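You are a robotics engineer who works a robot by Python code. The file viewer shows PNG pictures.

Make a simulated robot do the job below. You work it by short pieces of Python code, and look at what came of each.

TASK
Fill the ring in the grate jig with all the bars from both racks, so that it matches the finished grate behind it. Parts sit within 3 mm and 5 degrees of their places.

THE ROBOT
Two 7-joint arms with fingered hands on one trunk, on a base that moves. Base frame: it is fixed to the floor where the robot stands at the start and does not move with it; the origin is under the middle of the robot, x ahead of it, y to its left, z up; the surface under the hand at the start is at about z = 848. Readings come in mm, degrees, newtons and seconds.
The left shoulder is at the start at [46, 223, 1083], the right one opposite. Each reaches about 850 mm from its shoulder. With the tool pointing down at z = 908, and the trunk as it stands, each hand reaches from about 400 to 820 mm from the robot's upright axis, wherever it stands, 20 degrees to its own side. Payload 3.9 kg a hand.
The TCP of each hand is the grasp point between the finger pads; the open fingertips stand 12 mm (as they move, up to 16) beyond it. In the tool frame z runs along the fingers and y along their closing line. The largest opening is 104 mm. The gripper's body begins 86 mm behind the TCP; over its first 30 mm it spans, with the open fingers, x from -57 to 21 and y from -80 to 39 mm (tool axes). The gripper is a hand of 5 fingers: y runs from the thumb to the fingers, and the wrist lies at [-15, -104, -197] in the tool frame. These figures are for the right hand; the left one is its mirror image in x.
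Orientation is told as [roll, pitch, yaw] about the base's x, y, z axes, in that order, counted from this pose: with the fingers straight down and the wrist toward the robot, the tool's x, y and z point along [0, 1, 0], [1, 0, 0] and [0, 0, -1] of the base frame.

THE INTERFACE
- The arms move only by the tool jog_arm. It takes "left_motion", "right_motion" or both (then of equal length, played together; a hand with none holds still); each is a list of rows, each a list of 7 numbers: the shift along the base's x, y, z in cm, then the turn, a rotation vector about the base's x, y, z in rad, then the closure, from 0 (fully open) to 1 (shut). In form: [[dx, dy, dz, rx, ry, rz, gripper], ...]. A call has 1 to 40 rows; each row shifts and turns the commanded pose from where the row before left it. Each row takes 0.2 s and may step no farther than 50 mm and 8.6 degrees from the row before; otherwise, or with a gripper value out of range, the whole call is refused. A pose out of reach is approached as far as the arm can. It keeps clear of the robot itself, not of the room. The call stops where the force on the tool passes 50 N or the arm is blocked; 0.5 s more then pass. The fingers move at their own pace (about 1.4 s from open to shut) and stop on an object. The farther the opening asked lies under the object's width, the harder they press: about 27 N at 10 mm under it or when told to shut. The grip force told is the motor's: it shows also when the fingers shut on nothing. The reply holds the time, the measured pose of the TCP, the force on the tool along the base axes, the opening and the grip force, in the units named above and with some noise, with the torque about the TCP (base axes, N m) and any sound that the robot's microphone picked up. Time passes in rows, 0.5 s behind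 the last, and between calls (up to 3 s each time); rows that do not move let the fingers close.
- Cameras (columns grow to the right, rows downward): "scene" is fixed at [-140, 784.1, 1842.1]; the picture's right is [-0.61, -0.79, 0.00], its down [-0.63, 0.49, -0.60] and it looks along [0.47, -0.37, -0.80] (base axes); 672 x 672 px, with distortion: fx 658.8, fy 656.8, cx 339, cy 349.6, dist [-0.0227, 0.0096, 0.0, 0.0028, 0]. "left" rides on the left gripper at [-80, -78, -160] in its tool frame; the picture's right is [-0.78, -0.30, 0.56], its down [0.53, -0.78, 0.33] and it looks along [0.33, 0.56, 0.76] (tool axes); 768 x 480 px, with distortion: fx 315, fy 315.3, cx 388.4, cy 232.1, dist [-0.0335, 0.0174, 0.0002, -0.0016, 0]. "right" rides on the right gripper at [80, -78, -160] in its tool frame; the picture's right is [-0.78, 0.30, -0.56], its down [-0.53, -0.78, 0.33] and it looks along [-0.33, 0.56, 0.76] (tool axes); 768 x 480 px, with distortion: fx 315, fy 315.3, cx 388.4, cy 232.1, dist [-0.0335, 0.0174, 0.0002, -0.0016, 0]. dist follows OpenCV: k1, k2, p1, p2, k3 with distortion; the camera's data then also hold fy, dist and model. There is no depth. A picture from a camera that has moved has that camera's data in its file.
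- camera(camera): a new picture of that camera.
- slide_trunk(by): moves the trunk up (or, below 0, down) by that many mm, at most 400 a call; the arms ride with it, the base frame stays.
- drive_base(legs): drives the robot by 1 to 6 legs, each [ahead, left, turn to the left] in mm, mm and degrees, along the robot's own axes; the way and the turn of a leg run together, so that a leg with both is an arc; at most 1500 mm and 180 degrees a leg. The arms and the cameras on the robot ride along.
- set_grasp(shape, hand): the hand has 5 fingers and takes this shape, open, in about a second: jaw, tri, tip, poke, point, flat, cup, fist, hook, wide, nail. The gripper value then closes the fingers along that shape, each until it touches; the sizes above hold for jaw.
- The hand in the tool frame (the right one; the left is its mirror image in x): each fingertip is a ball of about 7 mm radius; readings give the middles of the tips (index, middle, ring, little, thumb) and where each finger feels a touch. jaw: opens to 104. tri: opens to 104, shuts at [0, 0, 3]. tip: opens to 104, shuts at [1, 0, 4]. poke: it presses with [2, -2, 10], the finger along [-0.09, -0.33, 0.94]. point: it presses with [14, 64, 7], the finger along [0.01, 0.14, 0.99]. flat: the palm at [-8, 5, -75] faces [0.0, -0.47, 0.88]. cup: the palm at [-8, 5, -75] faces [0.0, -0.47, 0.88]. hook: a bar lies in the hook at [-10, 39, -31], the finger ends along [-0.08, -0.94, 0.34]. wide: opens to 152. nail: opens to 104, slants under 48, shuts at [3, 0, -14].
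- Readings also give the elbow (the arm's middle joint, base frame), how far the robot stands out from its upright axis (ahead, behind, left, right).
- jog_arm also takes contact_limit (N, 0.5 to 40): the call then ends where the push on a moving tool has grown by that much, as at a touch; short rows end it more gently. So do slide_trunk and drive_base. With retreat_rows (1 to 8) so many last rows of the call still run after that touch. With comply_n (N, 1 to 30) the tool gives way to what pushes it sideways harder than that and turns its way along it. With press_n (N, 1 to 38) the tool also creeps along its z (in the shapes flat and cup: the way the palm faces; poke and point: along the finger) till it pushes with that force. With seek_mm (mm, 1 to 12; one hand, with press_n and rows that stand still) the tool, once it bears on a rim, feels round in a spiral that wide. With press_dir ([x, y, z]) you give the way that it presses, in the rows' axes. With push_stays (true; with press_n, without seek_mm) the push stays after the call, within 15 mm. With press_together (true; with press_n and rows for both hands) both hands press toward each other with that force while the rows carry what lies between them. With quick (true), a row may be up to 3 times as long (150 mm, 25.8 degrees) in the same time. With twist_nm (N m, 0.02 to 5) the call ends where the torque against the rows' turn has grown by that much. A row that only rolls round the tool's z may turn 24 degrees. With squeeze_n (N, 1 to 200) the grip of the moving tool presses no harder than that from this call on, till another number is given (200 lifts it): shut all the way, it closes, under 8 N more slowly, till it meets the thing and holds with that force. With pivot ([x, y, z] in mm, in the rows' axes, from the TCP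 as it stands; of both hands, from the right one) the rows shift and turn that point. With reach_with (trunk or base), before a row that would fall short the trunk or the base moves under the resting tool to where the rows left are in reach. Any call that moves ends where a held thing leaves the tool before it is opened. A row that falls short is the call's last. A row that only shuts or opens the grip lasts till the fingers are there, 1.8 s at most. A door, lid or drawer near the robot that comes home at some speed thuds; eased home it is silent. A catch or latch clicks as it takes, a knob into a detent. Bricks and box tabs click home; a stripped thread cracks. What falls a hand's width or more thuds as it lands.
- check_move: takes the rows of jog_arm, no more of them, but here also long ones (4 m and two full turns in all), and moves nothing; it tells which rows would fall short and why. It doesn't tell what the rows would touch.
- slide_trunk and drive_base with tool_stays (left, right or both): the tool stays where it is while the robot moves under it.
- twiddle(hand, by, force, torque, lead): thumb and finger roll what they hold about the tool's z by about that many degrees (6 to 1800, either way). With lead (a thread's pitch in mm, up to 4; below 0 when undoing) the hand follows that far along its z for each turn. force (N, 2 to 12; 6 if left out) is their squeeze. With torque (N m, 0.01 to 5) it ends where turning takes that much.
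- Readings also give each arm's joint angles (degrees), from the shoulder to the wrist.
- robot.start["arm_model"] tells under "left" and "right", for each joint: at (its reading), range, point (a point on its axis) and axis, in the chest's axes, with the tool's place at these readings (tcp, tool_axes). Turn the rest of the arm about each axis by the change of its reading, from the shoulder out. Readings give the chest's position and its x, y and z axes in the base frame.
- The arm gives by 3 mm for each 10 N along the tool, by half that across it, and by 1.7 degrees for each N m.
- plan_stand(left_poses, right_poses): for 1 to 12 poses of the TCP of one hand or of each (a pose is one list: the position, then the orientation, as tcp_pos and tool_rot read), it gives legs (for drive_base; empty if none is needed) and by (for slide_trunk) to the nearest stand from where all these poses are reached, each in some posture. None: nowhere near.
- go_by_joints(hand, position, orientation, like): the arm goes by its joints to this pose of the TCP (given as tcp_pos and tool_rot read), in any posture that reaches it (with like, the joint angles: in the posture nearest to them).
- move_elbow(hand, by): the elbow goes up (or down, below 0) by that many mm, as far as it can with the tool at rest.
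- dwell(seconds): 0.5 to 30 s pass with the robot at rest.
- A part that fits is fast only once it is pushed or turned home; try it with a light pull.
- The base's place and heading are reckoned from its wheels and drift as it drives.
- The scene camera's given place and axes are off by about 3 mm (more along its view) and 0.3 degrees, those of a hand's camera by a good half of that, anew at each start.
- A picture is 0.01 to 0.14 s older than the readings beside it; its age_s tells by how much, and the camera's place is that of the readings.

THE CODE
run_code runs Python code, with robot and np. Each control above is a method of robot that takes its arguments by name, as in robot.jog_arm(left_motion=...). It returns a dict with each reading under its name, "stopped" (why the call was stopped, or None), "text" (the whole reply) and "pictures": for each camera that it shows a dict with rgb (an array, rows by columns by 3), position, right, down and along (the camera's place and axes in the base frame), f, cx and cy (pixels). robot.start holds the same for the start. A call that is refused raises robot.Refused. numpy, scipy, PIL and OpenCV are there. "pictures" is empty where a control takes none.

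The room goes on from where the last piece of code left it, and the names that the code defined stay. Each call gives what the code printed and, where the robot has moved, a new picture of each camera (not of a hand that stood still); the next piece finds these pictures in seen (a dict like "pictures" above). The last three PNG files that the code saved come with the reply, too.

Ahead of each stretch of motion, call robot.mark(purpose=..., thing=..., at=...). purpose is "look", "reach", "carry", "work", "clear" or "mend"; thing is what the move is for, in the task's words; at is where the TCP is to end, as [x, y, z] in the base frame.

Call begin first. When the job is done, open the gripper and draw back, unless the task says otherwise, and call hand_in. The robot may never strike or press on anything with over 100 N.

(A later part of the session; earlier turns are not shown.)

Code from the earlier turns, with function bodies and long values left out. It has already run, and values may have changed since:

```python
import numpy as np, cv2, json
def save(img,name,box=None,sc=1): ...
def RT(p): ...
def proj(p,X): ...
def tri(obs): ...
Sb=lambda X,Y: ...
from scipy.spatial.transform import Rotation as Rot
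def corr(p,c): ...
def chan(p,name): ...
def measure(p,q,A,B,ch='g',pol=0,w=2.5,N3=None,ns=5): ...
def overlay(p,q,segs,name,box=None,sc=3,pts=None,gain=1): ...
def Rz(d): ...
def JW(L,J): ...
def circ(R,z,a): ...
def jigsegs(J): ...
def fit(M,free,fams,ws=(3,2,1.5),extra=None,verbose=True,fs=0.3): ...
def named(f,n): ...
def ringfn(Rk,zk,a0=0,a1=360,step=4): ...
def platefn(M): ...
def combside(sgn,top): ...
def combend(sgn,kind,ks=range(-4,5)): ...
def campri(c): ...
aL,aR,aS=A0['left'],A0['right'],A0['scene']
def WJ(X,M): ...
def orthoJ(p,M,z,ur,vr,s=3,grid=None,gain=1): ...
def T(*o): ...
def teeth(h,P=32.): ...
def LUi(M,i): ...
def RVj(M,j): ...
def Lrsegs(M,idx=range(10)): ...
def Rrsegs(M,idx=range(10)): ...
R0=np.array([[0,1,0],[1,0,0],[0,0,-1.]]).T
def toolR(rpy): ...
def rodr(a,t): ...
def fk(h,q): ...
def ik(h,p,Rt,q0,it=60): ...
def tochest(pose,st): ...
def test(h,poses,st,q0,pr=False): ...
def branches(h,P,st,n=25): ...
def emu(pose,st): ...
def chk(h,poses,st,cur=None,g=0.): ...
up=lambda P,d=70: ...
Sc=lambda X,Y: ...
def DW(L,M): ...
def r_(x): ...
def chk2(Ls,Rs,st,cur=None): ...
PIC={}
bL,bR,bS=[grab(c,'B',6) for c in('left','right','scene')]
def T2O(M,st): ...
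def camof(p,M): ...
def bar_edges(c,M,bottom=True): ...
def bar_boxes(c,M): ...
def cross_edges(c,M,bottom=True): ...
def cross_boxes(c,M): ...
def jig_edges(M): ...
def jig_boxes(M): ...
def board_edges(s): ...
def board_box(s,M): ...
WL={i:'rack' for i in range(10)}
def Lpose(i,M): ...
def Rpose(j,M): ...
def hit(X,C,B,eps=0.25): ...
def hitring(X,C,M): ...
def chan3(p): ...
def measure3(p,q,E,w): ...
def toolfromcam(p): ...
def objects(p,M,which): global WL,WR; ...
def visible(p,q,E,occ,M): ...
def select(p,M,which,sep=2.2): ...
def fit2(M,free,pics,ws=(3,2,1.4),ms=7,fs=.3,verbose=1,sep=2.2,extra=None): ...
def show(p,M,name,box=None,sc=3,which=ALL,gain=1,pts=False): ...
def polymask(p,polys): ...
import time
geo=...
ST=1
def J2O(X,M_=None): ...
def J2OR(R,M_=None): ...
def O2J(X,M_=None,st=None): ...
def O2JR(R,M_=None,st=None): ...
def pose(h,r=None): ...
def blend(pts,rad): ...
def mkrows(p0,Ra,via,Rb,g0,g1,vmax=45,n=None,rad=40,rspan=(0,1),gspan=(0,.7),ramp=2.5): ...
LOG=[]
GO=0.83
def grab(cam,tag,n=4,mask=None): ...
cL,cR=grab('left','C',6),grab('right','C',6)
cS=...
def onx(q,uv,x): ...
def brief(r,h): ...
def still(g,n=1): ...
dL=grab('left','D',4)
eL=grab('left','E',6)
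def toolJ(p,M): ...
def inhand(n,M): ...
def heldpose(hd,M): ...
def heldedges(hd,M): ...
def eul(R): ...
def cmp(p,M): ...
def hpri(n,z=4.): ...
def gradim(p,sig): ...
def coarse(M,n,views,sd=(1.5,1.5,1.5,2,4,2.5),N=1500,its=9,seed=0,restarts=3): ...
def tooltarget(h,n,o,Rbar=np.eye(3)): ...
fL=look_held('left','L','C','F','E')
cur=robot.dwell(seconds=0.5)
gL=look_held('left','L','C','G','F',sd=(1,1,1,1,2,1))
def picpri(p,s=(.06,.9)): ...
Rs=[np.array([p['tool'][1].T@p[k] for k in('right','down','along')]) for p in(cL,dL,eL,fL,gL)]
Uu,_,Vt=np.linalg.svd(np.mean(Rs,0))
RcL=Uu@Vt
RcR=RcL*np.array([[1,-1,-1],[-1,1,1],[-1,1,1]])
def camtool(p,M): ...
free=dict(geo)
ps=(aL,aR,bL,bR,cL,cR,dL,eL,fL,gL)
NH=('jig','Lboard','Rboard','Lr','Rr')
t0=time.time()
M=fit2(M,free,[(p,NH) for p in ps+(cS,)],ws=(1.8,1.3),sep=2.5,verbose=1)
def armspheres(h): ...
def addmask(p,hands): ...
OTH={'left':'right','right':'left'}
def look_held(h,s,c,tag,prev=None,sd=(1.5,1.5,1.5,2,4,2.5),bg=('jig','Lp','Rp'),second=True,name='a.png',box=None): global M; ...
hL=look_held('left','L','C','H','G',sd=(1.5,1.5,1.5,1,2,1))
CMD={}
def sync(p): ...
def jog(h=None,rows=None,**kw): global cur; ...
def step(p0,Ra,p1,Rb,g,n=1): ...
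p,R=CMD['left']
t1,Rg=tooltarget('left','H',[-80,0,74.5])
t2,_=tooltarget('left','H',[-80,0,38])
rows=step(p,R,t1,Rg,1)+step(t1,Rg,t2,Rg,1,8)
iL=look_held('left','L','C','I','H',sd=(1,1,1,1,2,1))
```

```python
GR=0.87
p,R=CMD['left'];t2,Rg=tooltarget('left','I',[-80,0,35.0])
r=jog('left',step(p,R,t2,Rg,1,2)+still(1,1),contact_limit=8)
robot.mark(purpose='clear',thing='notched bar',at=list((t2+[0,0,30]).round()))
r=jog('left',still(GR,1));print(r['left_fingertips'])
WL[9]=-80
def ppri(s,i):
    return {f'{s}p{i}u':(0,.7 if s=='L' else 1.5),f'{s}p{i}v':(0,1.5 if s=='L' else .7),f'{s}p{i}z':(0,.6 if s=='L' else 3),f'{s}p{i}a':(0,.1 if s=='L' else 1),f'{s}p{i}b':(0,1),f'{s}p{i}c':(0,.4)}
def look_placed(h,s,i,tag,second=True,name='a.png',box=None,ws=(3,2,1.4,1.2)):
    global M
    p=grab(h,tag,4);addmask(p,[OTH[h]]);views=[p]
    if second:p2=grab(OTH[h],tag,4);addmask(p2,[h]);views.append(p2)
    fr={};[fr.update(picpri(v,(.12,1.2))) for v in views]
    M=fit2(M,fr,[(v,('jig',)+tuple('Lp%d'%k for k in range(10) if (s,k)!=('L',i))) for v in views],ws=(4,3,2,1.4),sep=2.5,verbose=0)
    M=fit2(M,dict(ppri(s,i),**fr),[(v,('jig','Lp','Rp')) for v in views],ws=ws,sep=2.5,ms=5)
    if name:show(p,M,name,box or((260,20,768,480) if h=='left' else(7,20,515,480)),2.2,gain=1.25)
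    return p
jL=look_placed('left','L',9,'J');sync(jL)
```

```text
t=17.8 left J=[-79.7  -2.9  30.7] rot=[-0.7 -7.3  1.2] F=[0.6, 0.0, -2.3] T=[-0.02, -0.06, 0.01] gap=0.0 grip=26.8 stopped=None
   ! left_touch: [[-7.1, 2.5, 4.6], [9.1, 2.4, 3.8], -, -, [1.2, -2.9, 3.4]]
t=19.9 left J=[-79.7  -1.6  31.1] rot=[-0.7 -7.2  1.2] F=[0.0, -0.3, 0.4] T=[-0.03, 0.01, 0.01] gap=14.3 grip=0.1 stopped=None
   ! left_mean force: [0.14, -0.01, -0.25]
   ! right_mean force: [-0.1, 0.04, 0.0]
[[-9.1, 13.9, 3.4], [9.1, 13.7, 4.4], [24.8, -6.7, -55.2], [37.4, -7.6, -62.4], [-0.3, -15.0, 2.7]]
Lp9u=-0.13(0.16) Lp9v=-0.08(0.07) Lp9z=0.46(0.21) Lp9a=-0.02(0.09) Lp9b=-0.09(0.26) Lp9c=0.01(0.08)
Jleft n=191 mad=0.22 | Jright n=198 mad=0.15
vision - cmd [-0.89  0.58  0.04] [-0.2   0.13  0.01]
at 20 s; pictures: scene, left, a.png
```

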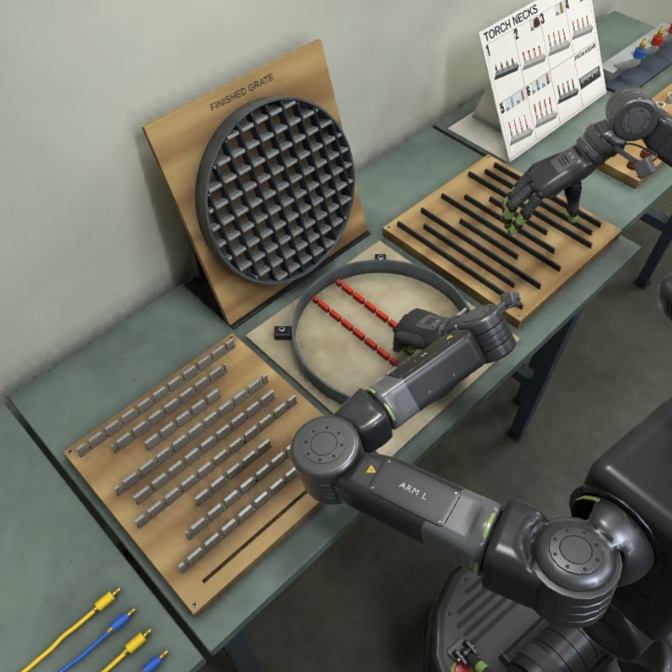

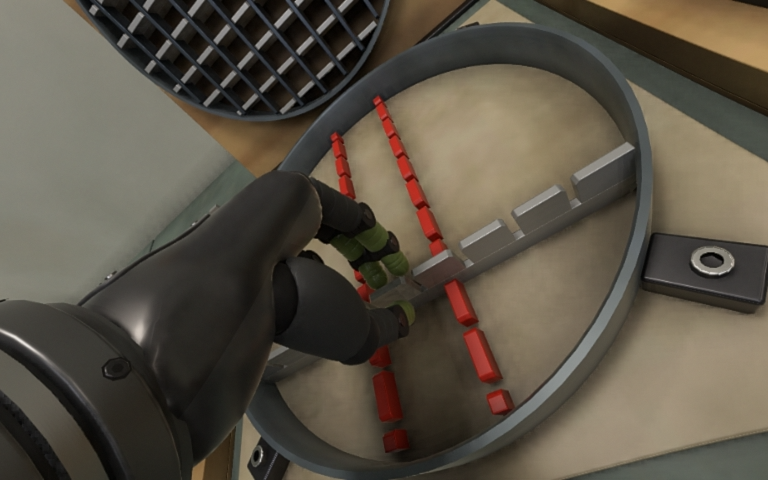

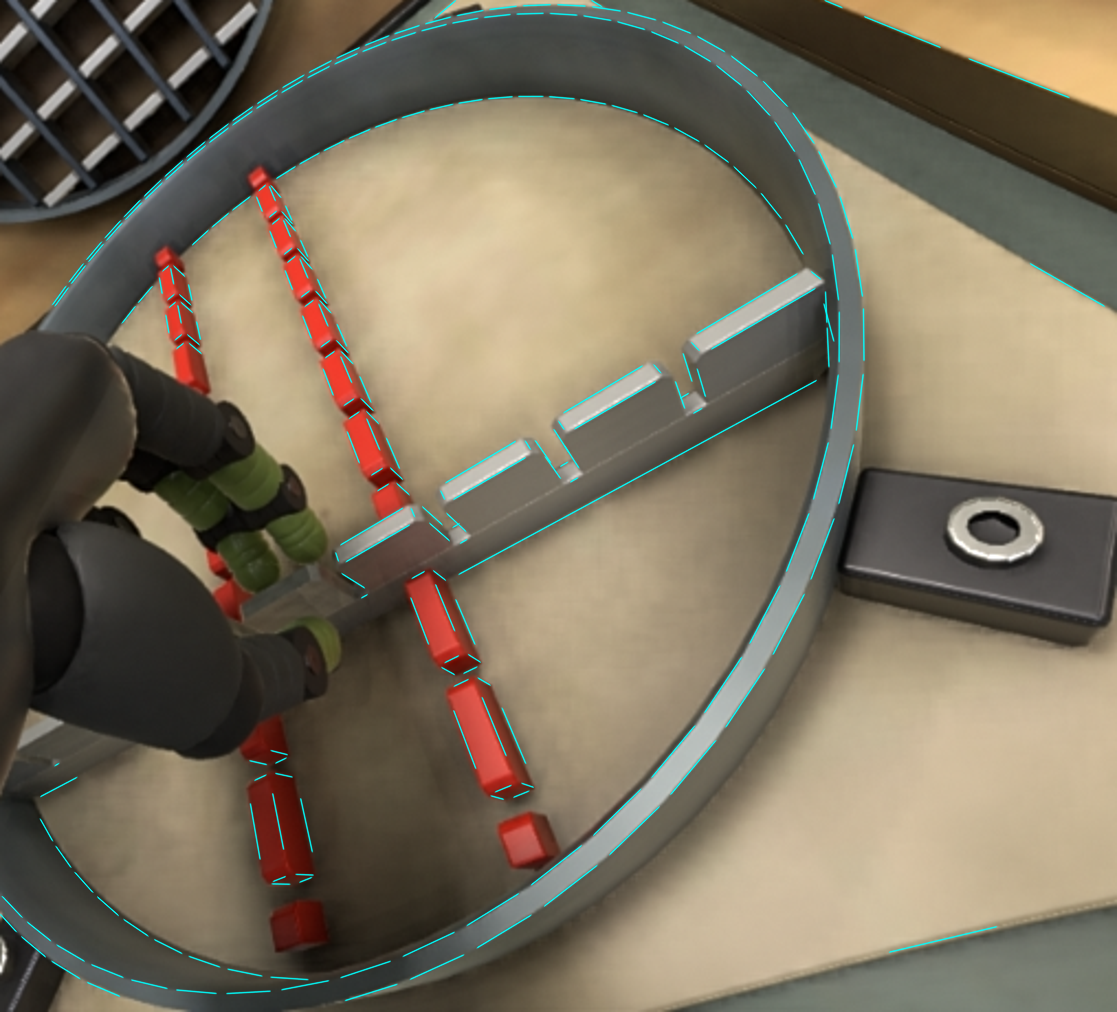

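```python
def flow(p0,Ra,via,Rb,g0,g1,vmax=46,rad=25,a0=8.,a1=6.,rspan=(.1,.85),gspan=(.15,.7)):
    C=blend([p0]+list(via),rad);s=np.r_[0,np.cumsum(np.linalg.norm(np.diff(C,axis=0),axis=1))];L=s[-1]
    rv=Rot.from_matrix(Rb@Ra.T).as_rotvec();ang=np.degrees(np.linalg.norm(rv));n=2
    while True:
        k=np.arange(n)+.5;w=np.minimum(vmax,np.minimum(a0*k+1,a1*(n-k)+1))
        if w.sum()>=L:
            f=np.r_[0,np.cumsum(w)/w.sum()];fr=np.clip((f-rspan[0])/(rspan[1]-rspan[0]),0,1)
            if np.diff(fr).max()*ang<8.3:break
        n+=1
    P=np.stack([np.interp(f*L,s,C[:,i]) for i in range(3)],1);fg=np.clip((f-gspan[0])/(gspan[1]-gspan[0]),0,1)
    return [[float(x) for x in list((P[k+1]-P[k])/10)+list(rv*(fr[k+1]-fr[k]))+[g0+(g1-g0)*fg[k+1]]] for k in range(n)]
Z=np.array([0,0,1.])
def Ry(d):return Rot.from_rotvec([0,np.radians(d),0]).as_matrix()
def Rx(d):return Rot.from_rotvec([np.radians(d),0,0]).as_matrix()
def pickL(i,pitch=0.,g0=GR):
    p,R=CMD['left'];tg=J2O([LUi(M,i)+0.3,M['Lv'],M['Lz']-4.2]);Rg=J2OR(Ry(pitch)@R0)
    zt=tg[2]+48
    rows=flow(p,R,[np.r_[p[:2],zt],np.r_[tg[:2],zt],tg],Rg,g0,GO,rad=24)
    c=robot.check_move(left_motion=rows)['text'].split('\n')[0];assert c.startswith('every'),c
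    robot.mark(purpose='reach',thing='notched bar in the left rack',at=list(tg.round()))
    r=jog('left',rows);assert not r['stopped']
    e=np.array(r['left_tcp_pos'])-tg;assert np.abs(e).max()<4.5 and np.abs(r['left_contact_force']).max()<5,e
    r=jog('left',still(1,2));print(r['left_fingertips'])
def carryL(i,slot,prev):
    p,R=CMD['left'];tg,Rg=tooltarget('left',prev,[slot,0,79]);zt=tg[2]+22
    rows=flow(p,R,[np.r_[p[:2],zt],np.r_[tg[:2],zt],tg],Rg,1,1,rad=22,a0=6.,rspan=(.15,.85))+still(1,1)
    c=robot.check_move(left_motion=rows)['text'].split('\n')[0];assert c.startswith('every'),c
    robot.mark(purpose='carry',thing='notched bar',at=list((tg-43*Z).round()))
    r=jog('left',rows);WL[i]='hand';print(r['left_joint angles'])
pickL(8,3.)
```

```text
t=23.8 left J=[-102.5  386.4   40.3] rot=[0.4 1.7 0.5] F=[-0.3, 1.2, 10.3] T=[0.13, -0.31, 0.04] gap=17.8 grip=0.0 stopped=None
   ! left_touch: [-, [9.1, 30.2, 0.9], -, -, -]
Traceback (most recent call last):
  File "code33", line 31, in <module>
    pickL(8,3.)
    ~~~~~^^^^^^
  File "code33", line 23, in pickL
    e=np.array(r['left_tcp_pos'])-tg;assert np.abs(e).max()<4.5 and np.abs(r['left_contact_force']).max()<5,e
                                            ^^^^^^^^^^^^^^^^^^^^^^^^^^^^^^^^^^^^^^^^^^^^^^^^^^^^^^^^^^^^^^^
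AssertionError: [0.96433893 1.75035304 5.15597792]
at 24 s; pictures: scene, left
```

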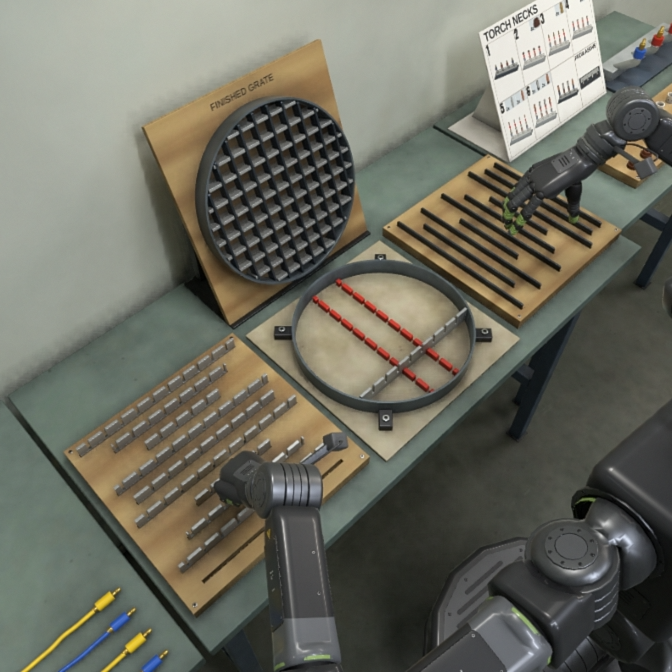

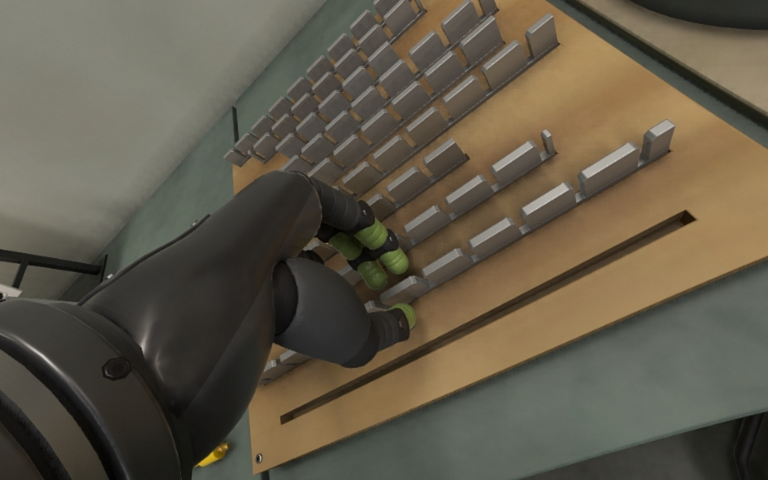

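```python
def sideview(p,hp,x,s=9,yr=(-55,55),zr=(-55,20),gain=2):
    R,t=toolJ(hp,M);ys=yr[0]+np.arange((yr[1]-yr[0])*s)/s;zs=zr[0]+np.arange((zr[1]-zr[0])*s)/s
    Zz,Y=np.meshgrid(zs,ys,indexing='ij');W=JW(np.stack([np.full_like(Y,x),Y,Zz],-1)@R.T+t,M)
    uv=proj(camof(p,M),W).astype(np.float32)
    im=np.clip(gain*cv2.remap(np.asarray(p['rgb'],np.float32),uv[...,0],uv[...,1],cv2.INTER_CUBIC),0,255).astype(np.uint8)
    for y in range(-50,51,10):
        c=int((y-yr[0])*s);cv2.line(im,(c,0),(c,im.shape[0]),(0,255,255) if y in(-30,30) else (0,120,120),1);cv2.putText(im,str(y),(c+2,12),0,.45,(0,0,255),1)
    for z in range(-50,20,10):
        c=int((z-zr[0])*s);cv2.line(im,(0,c),(im.shape[1],c),(0,120,120),1);cv2.putText(im,str(z),(2,c-2),0,.45,(0,0,255),1)
    print('view dir in tool',(R.T@(t-WJ(camof(p,M)['position'],M))).round())
    return im
save(np.concatenate([sideview(PIC['Jright'],jL,9),sideview(PIC['Iright'],iL,9)],0),'a.png')
save(np.concatenate([sideview(PIC['Jright'],jL,-5),sideview(PIC['Iright'],iL,-5)],0),'b.png')
print(cur['left_fingertips'])
```

```text
view dir in tool [306. 106. 326.]
view dir in tool [303. 108. 323.]
view dir in tool [306. 106. 326.]
view dir in tool [303. 108. 323.]
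[[-9.0, 16.3, 3.8], [9.3, 14.0, 2.7], [24.8, -6.7, -55.2], [37.4, -7.6, -62.4], [-0.3, -16.9, 2.9]]
at 24 s; pictures: a.png, b.png
```

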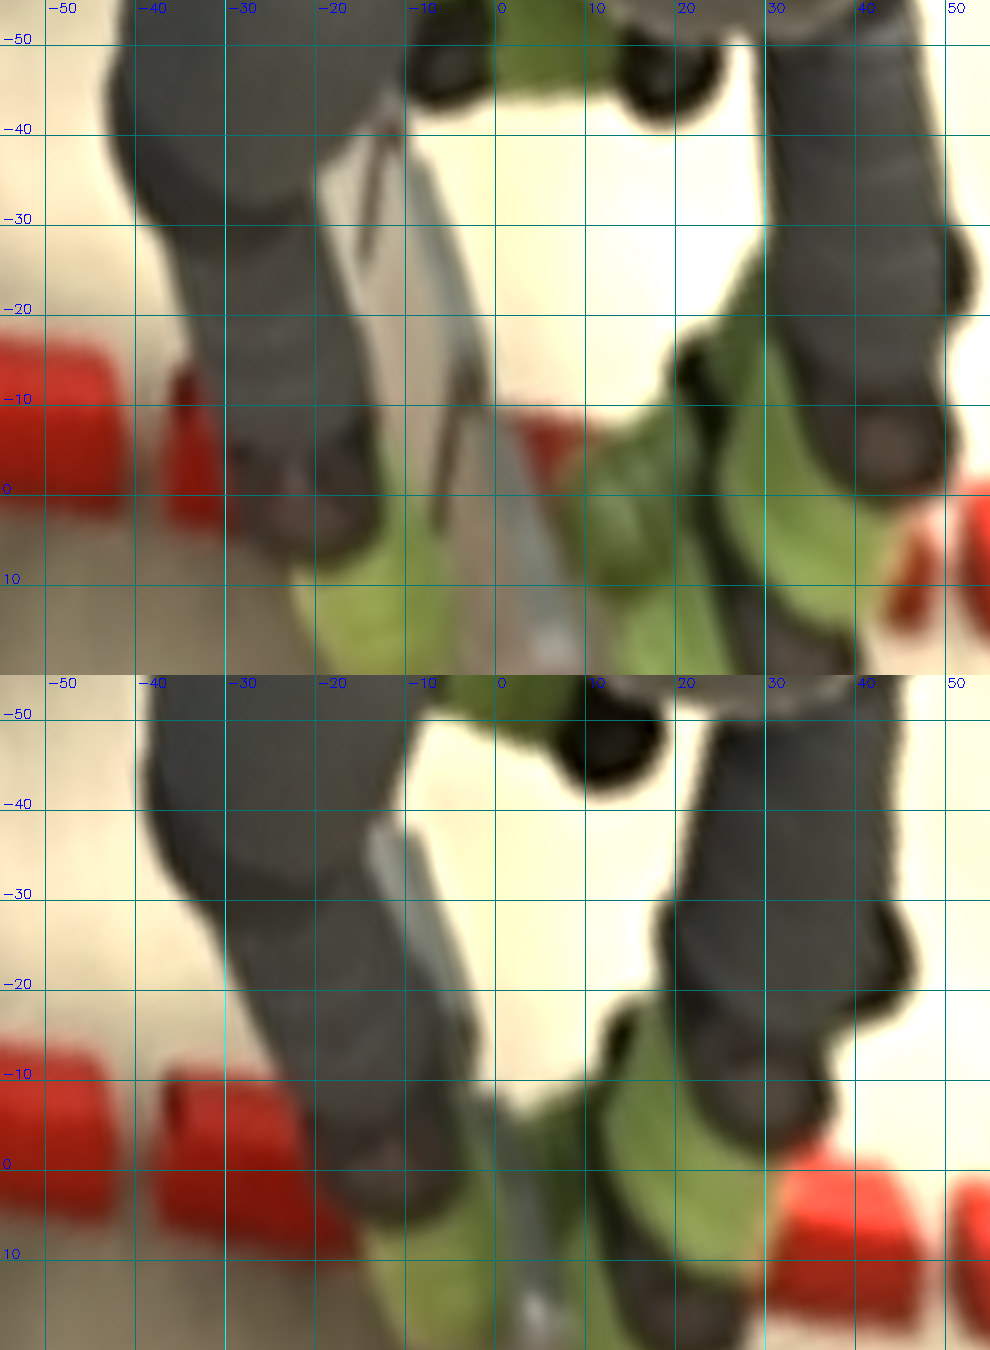

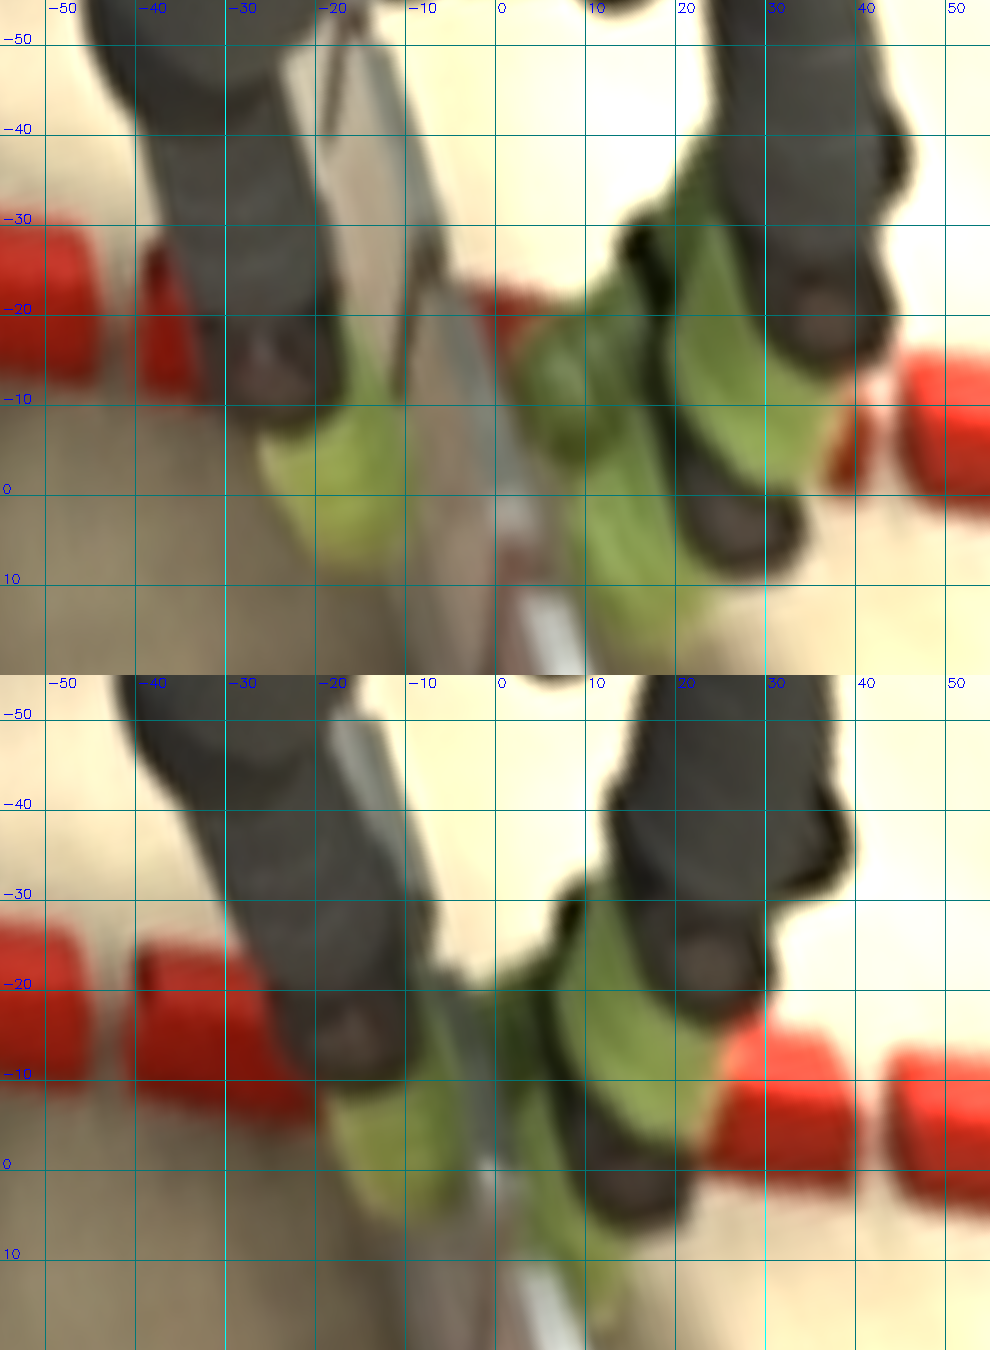

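```python
GO=0.88;GR=0.89;GDZ=3.2
p,R=CMD['left'];tg=J2O([LUi(M,8)-1.5,M['Lv'],M['Lz']-GDZ]);Rg=J2OR(R0)
robot.mark(purpose='mend',thing='notched bar in the left rack',at=list(tg.round()))
r=jog('left',step(p,R,tg+5*Z,Rg,GO,2)+step(tg+5*Z,Rg,tg,Rg,GO,2))
if np.abs(r['left_contact_force']).max()<4:
    robot.mark(purpose='reach',thing='notched bar in the left rack',at=list(tg.round()))
    r=jog('left',still(1,2));print(r['left_fingertips'])
```

```text
t=25.5 left J=[-105.8  387.1   35.5] rot=[-0.2 -0.2  0. ] F=[0.4, 0.2, -0.2] T=[0.01, 0.03, 0.03] gap=12.0 grip=0.1 stopped=stopped in row 4 (left hand): the held thing left the tool; the commanded pose is now the measured one
   ! stopped in row 4 (left hand): the held thing left the tool; the commanded pose is now the measured one
t=27.0 left J=[-105.8  387.2   34.7] rot=[-0.1 -0.3  0. ] F=[1.7, 1.6, -0.7] T=[0.03, -0.05, 0.02] gap=1.9 grip=27.1 stopped=None
   ! left_mean force: [1.16, 0.08, 0.14]
   ! left_touch: [[-10.0, 3.5, 3.5], [9.9, 4.5, 2.9], -, -, [-1.0, -1.9, 1.8]]
   ! right_mean force: [-0.04, 0.12, 0.15]
[[-9.4, 7.5, 4.9], [10.2, 8.0, 2.2], [24.9, -6.7, -62.1], [35.2, -7.7, -67.7], [-1.9, -5.6, 2.3]]
at 27 s; pictures: scene, left
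```

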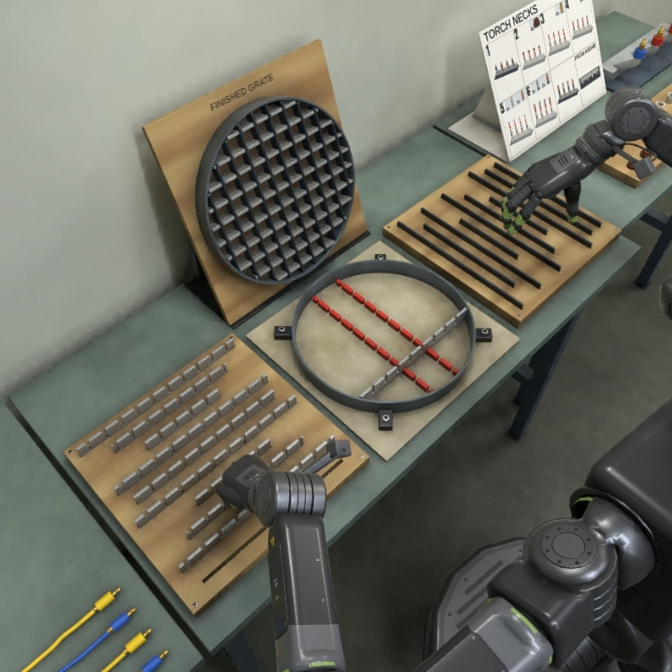

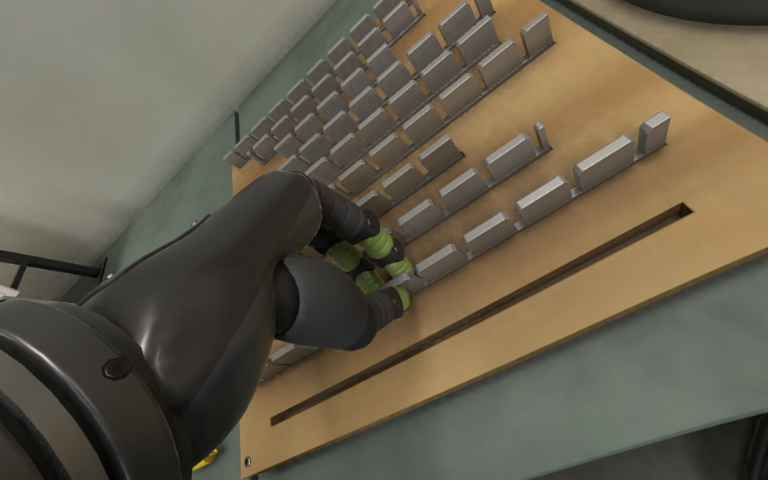

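```python
def locate(h,tag,which=('jig','Lboard','Rboard','Lr','Rr','Lp','Rp')):
    global M
    p=grab(h,tag,3);addmask(p,[OTH[h]])
    M=fit2(M,picpri(p,(.12,1.2)),[(p,which)],ws=(3,2,1.4),sep=2.5,verbose=0);cmp(p,M);return p
kL=locate('left','K');sync(kL)
M.update(HNu=0.,HNv=0.5,HNz=4.,HNa=0.2,HNb=6.,HNc=-1.)
carryL(8,-48,'N')
lL=look_held('left','L','B','L','N',sd=(2,2,2,2,4,2.5));sync(lL)
```

```text
Kleft vision tool [-105.54  386.97   34.74] [-0.14 -0.07  0.08] minus reading [ 0.28 -0.2   0.03] [-0.04  0.23  0.07]
vision - cmd [ 0.29 -0.1  -0.77] [0.06 0.13 0.07]
t=31.1 left J=[-47.5  -2.   75.9] rot=[-0.3 -6.1  0.8] F=[-0.5, -0.2, -3.5] T=[0.0, -0.01, -0.02] gap=0.8 grip=26.5 stopped=None
   ! left_touch: [[-8.2, 3.1, 2.4], [9.4, 4.4, 3.6], -, -, [-0.6, -2.1, 3.1]]
[88.1, 22.4, -75.1, 110.0, 41.7, -101.6, 83.0]
coarse [(67.2, [1.3, -2.5, 2.5, 1.7, 4.5, -3.3]), (67.1, [1.1, -2.5, 2.6, 1.7, 4.3, -3.2])] of 129
HLu=1.03(0.19) HLv=-2.50(0.07) HLz=3.41(0.41) HLa=1.88(0.21) HLb=4.38(0.18) HLc=-3.18(0.09)
Lleft n=245 mad=0.24 | Lright n=258 mad=0.15
Lleft vision tool [-48.33  -1.75  75.73] [-0.24 -6.07  0.88] minus reading [-0.85  0.29 -0.18] [0.01 0.03 0.09]
BAR in jig: o [-47.63  -4.22  79.24] rot [ 1.78 -1.67 -2.21]
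vision - cmd [-0.76 -1.24  0.71] [-0.03 -0.07 -0.12]
at 31 s; pictures: scene, left, a.png
```

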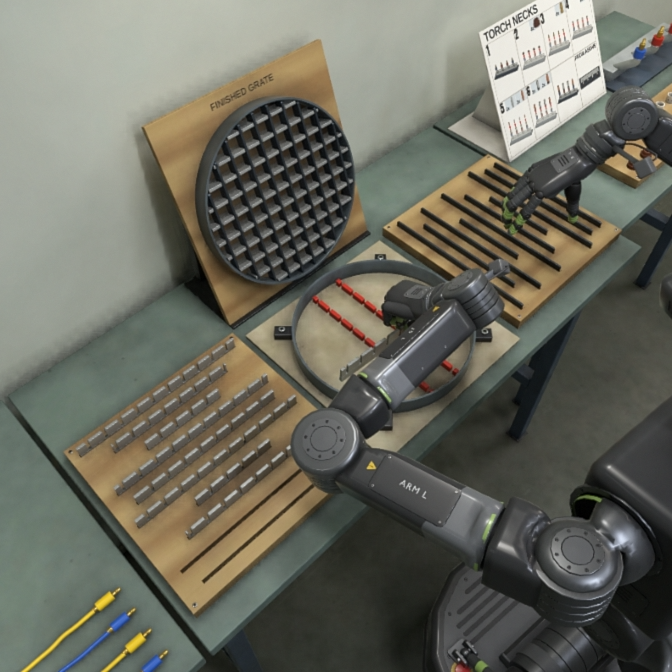

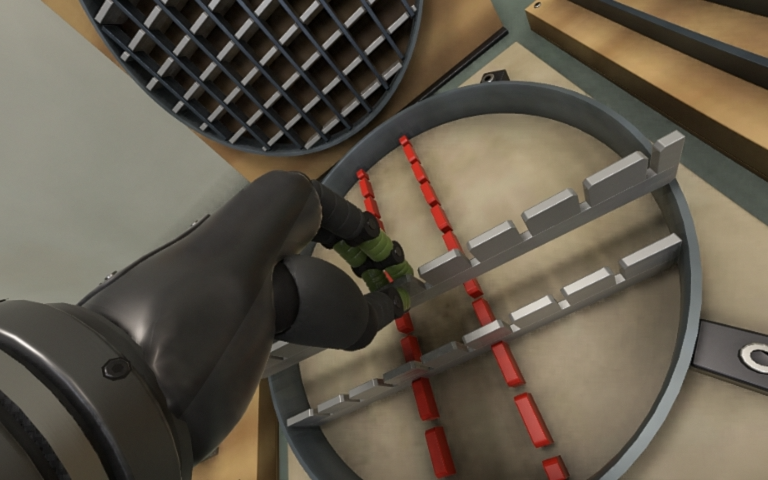

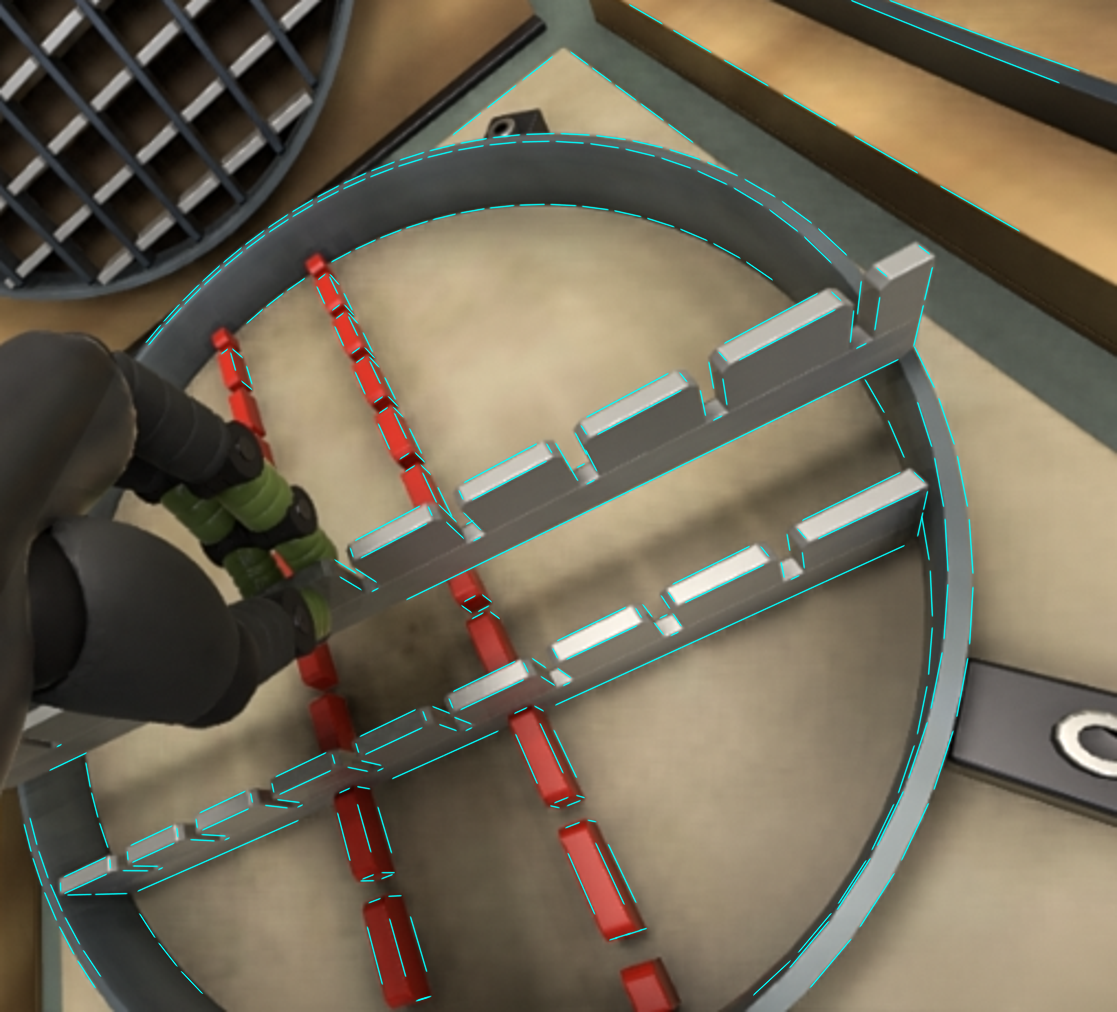

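```python
def lowerL(slot,n,z1=76.,z2=36.5):
    p,R=CMD['left'];t1,Rg=tooltarget('left',n,[slot,0,z1]);t2,_=tooltarget('left',n,[slot,0,z2])
    k=2 if np.linalg.norm((t1-p)[:2])>2 or np.linalg.norm(eul(Rg@R.T))>1.5 else 1
    rows=step(p,R,t1,Rg,1,k)+step(t1,Rg,t1-3*Z,Rg,1,1)+step(t1-3*Z,Rg,t2,Rg,1,int(np.ceil((z1-3-z2)/4.9)))
    return jog('left',rows,contact_limit=8)
lowerL(-48,'L')
mL=look_held('left','L','B','M','L',sd=(1,1,1,1,2,1));sync(mL)
```

```text
t=33.8 left J=[-48.3   1.6  31.7] rot=[-1.7 -4.2  3.3] F=[-0.3, -0.3, -3.6] T=[0.02, 0.06, -0.01] gap=0.9 grip=27.0 stopped=None
   ! left_touch: [[-10.2, 3.0, 3.7], [8.9, 3.7, 2.6], -, -, [-1.5, -1.2, 2.7]]
coarse [(54.2, [0.8, -2.4, 3.0, 1.4, 5.0, -3.1]), (54.1, [0.8, -2.4, 3.0, 1.4, 5.3, -3.1])] of 114
HMu=1.02(0.23) HMv=-2.41(0.08) HMz=3.36(0.49) HMa=1.52(0.24) HMb=5.05(0.28) HMc=-3.24(0.12)
Mleft n=226 mad=0.23 | Mright n=225 mad=0.16
Mleft vision tool [-47.96   3.04  31.77] [-1.69 -4.39  3.31] minus reading [0.32 1.47 0.06] [-0.11 -0.14  0.07]
BAR in jig: o [-47.07   0.79  35.27] rot [-0.19  0.66  0.05]
vision - cmd [ 0.93  0.71 -1.17] [0.19 0.   0.13]
at 34 s; pictures: scene, left, a.png
```

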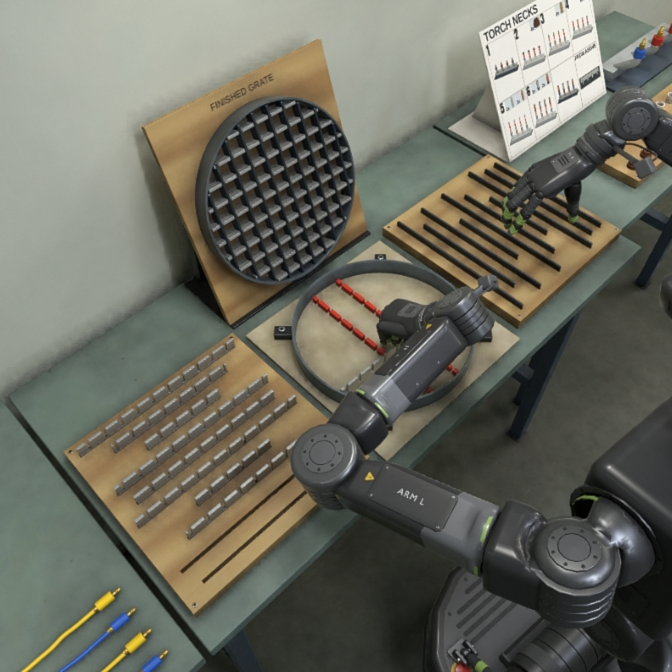

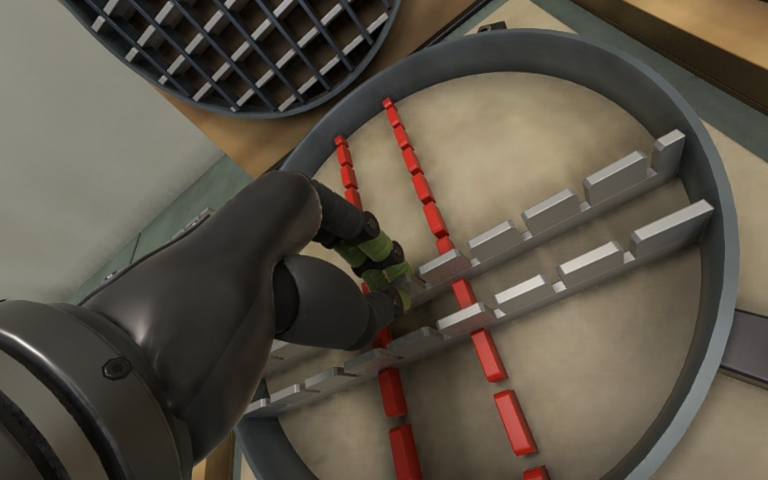

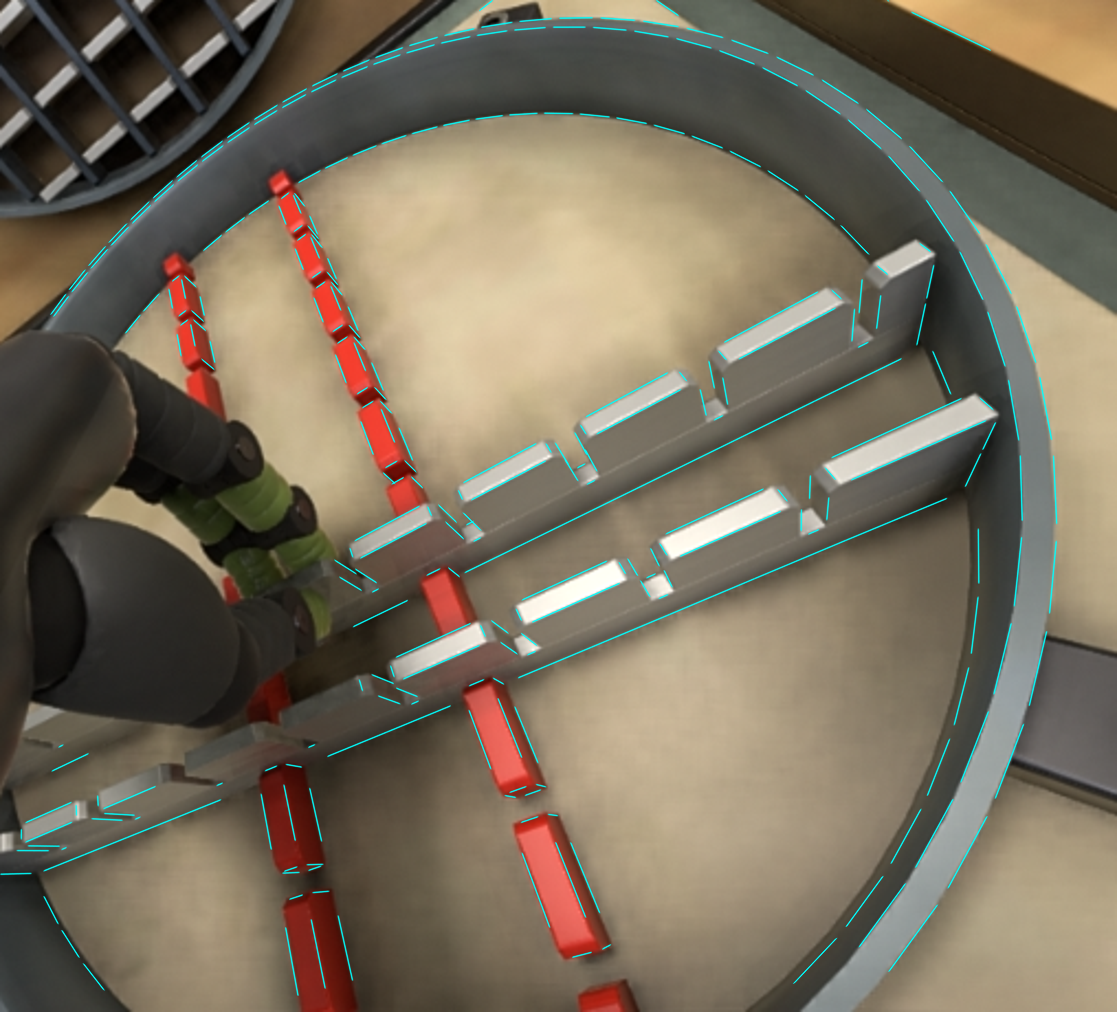

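```python
def releaseL(i,slot,n,tag,g=None,z=None,tol=.35,du=0.):
    hp=PIC[n+'left'];R_,o=heldpose(hp['held'][0],M);p,R=CMD['left']
    d=np.array([slot+du-o[0],-o[1],min(0,35.6-o[2]) if z is None else z-o[2]]);d[0]*=.7
    rows=[]
    if abs(d[1])>tol or abs(d[2])>1.2:
        rows=step(p,R,J2O(O2J(p)+d),R,1,1)+still(1,1)
    robot.mark(purpose='carry',thing='notched bar',at=list(J2O(O2J(p)+d).round()))
    r=jog('left',rows+still(g or GR,1));WL[i]=slot
    q=look_placed('left','L',i,tag);sync(q);return q
releaseL(8,-48,'M','O');
```

```text
t=35.6 left J=[-48.6  -0.3  32.5] rot=[-1.8 -4.3  3.3] F=[0.8, -0.3, -0.2] T=[-0.01, -0.03, 0.01] gap=11.5 grip=0.1 stopped=None
   ! left_mean force: [0.57, 0.07, -0.94]
   ! right_mean force: [0.11, 0.1, -0.1]
Lp8u=0.01(0.16) Lp8v=-1.11(0.06) Lp8z=0.28(0.22) Lp8a=-0.03(0.09) Lp8b=-0.13(0.26) Lp8c=0.21(0.08)
Oleft n=221 mad=0.21 | Oright n=224 mad=0.14
vision - cmd [-0.84 -0.72  0.16] [-0.06  0.01 -0.04]
at 36 s; pictures: scene, left, a.png
```

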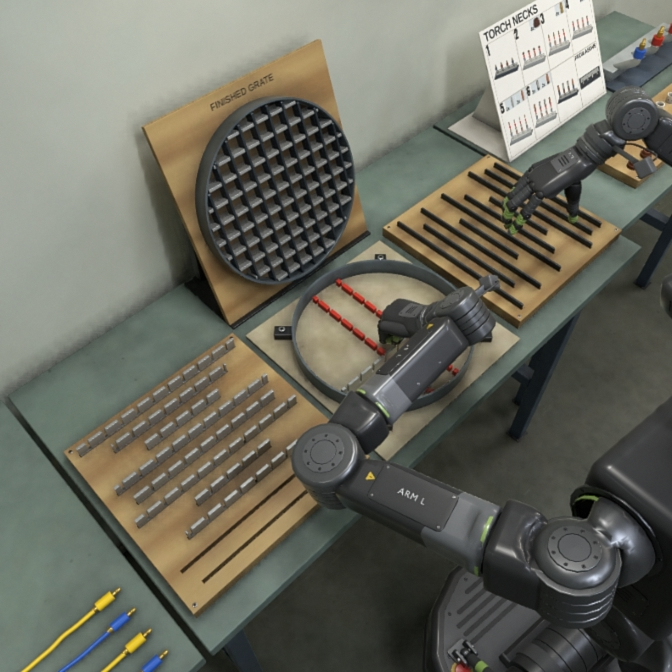

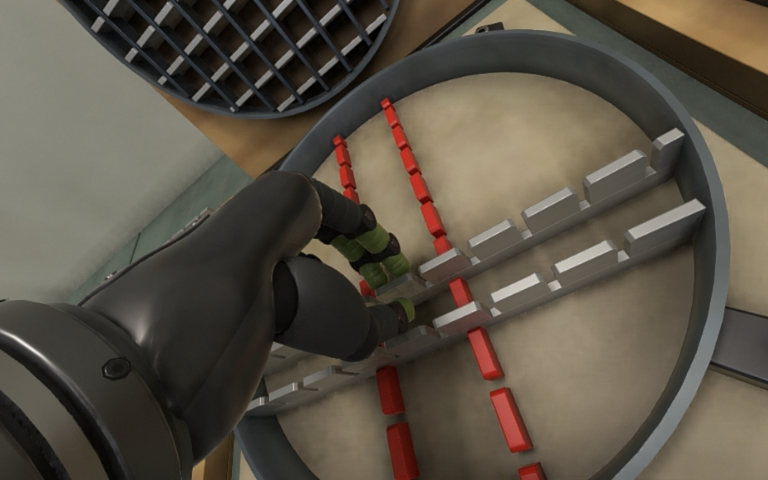

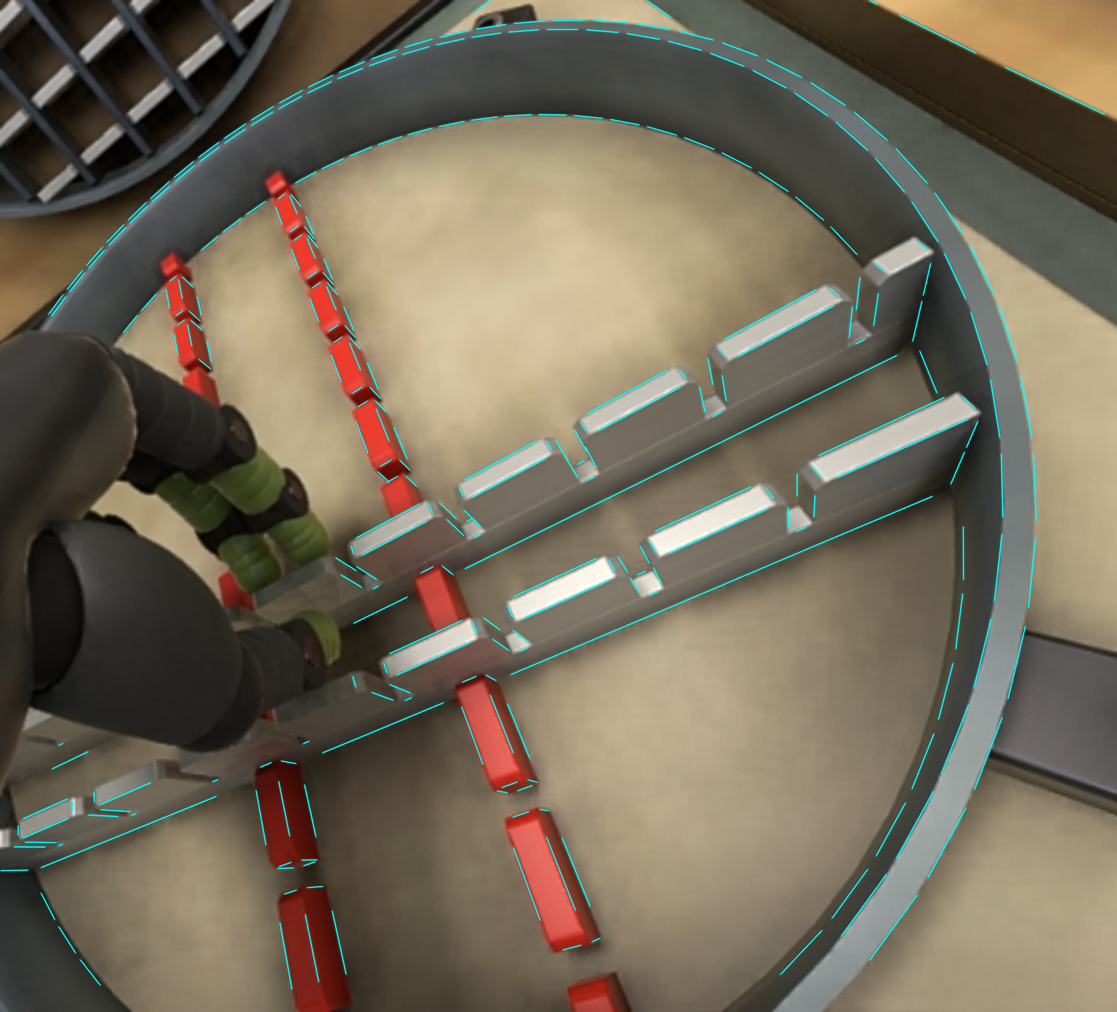

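```python
def camof(p,M):
    c=p['cam']; v=np.array([M.get(f'{c}{i}',0.)+M.get(f"{p.get('id','')}_{i}",0.) for i in range(6)])
    R,t=RT(p); R2=Rot.from_rotvec(np.radians(v[:3])).as_matrix()@R; t=t+R.T@v[3:]
    st=p.get('st',0)
    if st:
        Q,o=T2O(M,st); t=Q.T@(t-o); R2=R2@Q
    g=lambda k:M.get(c+k,0.)
    return dict(right=R2[0],down=R2[1],along=R2[2],position=t,f=p['f']+g('f'),fy=p['fy']+g('f')+g('fa'),cx=p['cx']+g('px'),cy=p['cy']+g('py'),dist=np.array(p['dist'])+np.array([g('k1'),g('k2'),g('p1'),g('p2'),0])/100)
free=dict(geo)
for c in('left','right','scene'):free.update(campri(c))
for c in('left','right'):free.update({c+'f':(0,1.5),c+'fa':(0,.4),c+'px':(0,1.5),c+'py':(0,1.5),c+'k1':(0,.7),c+'k2':(0,.3),c+'p1':(0,.1),c+'p2':(0,.1)})
ps=[PIC[k] for k in'Aleft Aright Bleft Bright Cleft Cright Dleft Eleft Hleft Ileft Jleft Kleft Lleft Mleft Oleft Oright'.split()]
for p in ps:free.update(picpri(p))
free.update(ppri('L',9));free.update(ppri('L',8));free['Hb']=(35,1)
for k in('Lp9z','Lp8z'):free[k]=(0,.02)
NH=('jig','Lboard','Rboard','Lr','Rr','Lp')
t0=time.time()
M3=fit2(M,free,[(p,NH) for p in ps+[cS]],ws=(2.2,1.5),sep=2.5,verbose=1)
print(time.time()-t0)
show(PIC['Oleft'],M3,'a.png',(260,20,768,480),2.6,gain=1.25)
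```

```text
cx=412.31(0.84) cy=246.45(0.85) z0=849.07(0.94) Ri=166.28(0.09) Ro=169.86(0.09) H=35.93(0.06) cv=32.04(0.03) cw=3.90(0.02) ch=13.48(0.07) sw=6.28(0.04) ph=184.61(0.10) Lu=14.68(0.09) Lv=385.15(0.21) Lz=39.92(0.12) Lb=16.81(0.11) Ru=14.91(0.14) Rv=-385.33(0.27) Rz=29.69(0.13) Rb=16.69(0.12) Lh=180.21(0.11) LBu=15.02(0.11) LBv=385.09(0.22) RBu=15.24(0.10) RBv=-385.29(0.23) t=5.26(0.03) tc=4.02(0.05) nd=20.06(0.05) lA=162.97(0.13) lB=155.96(0.10) lC=142.06(0.09) lD=117.90(0.09) lE=75.05(0.08) cA=162.83(0.21) cB=155.98(0.23) cC=142.13(0.23) cD=117.80(0.18) cE=75.55(0.26) th=6.22(0.07) P=32.00(0.02) LP=33.98(0.02) RP=34.07(0.04) nw=5.02(0.05) nc=1.89(0.03) cz=1.50(0.08) S1x=-2.93(0.74) S1y=3.67(0.75) S1th=0.15(0.05) S1z=-0.05(0.19) left0=0.04(0.06) left1=-0.32(0.06) left2=-0.10(0.05) left3=0.96(0.77) left4=0.26(0.73) left5=1.46(0.83) right0=0.12(0.08) right1=0.19(0.09) right2=0.02(0.06) right3=0.77(0.81) right4=-1.21(0.75) right5=-0.73(0.94) scene0=0.21(0.03) scene1=-0.17(0.05) scene2=-0.15(0.06) scene3=1.24(1.25) scene4=-2.66(1.05) scene5=2.29(1.05) leftf=-1.84(0.30) leftfa=0.40(0.18) leftpx=-0.09(0.36) leftpy=0.39(0.32) leftk1=0.05(0.07) leftk2=-0.03(0.04) leftp1=-0.00(0.02) leftp2=0.00(0.03) rightf=-1.52(0.50) rightfa=-0.16(0.28) rightpx=-0.90(0.60) rightpy=-0.26(0.45) rightk1=-0.11(0.10) rightk2=0.03(0.05) rightp1=-0.02(0.04) rightp2=0.05(0.04) Lp9u=-0.16(0.07) Lp9v=-0.19(0.05) Lp9z=0.00(0.02) Lp9a=-0.00(0.05) Lp9b=-0.05(0.14) Lp9c=0.08(0.03) Lp8u=-0.07(0.13) Lp8v=-1.19(0.07) Lp8z=-0.00(0.02) Lp8a=-0.01(0.07) Lp8b=-0.05(0.30) Lp8c=0.27(0.07) Hb=35.50(0.11)
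Aleft n=493 mad=0.17 | Aright n=317 mad=0.14 | Bleft n=575 mad=0.15 | Bright n=418 mad=0.14 | Cleft n=312 mad=0.18 | Cright n=377 mad=0.14 | Dleft n=247 mad=0.19 | Eleft n=284 mad=0.17 | Hleft n=193 mad=0.13 | Ileft n=159 mad=0.13 | Jleft n=192 mad=0.14 | Kleft n=255 mad=0.21 | Lleft n=213 mad=0.13 | Mleft n=184 mad=0.17 | Oleft n=227 mad=0.16 | Oright n=357 mad=0.14 | Cscene n=782 mad=0.13
27.231828451156616
at 36 s; pictures: a.png
```

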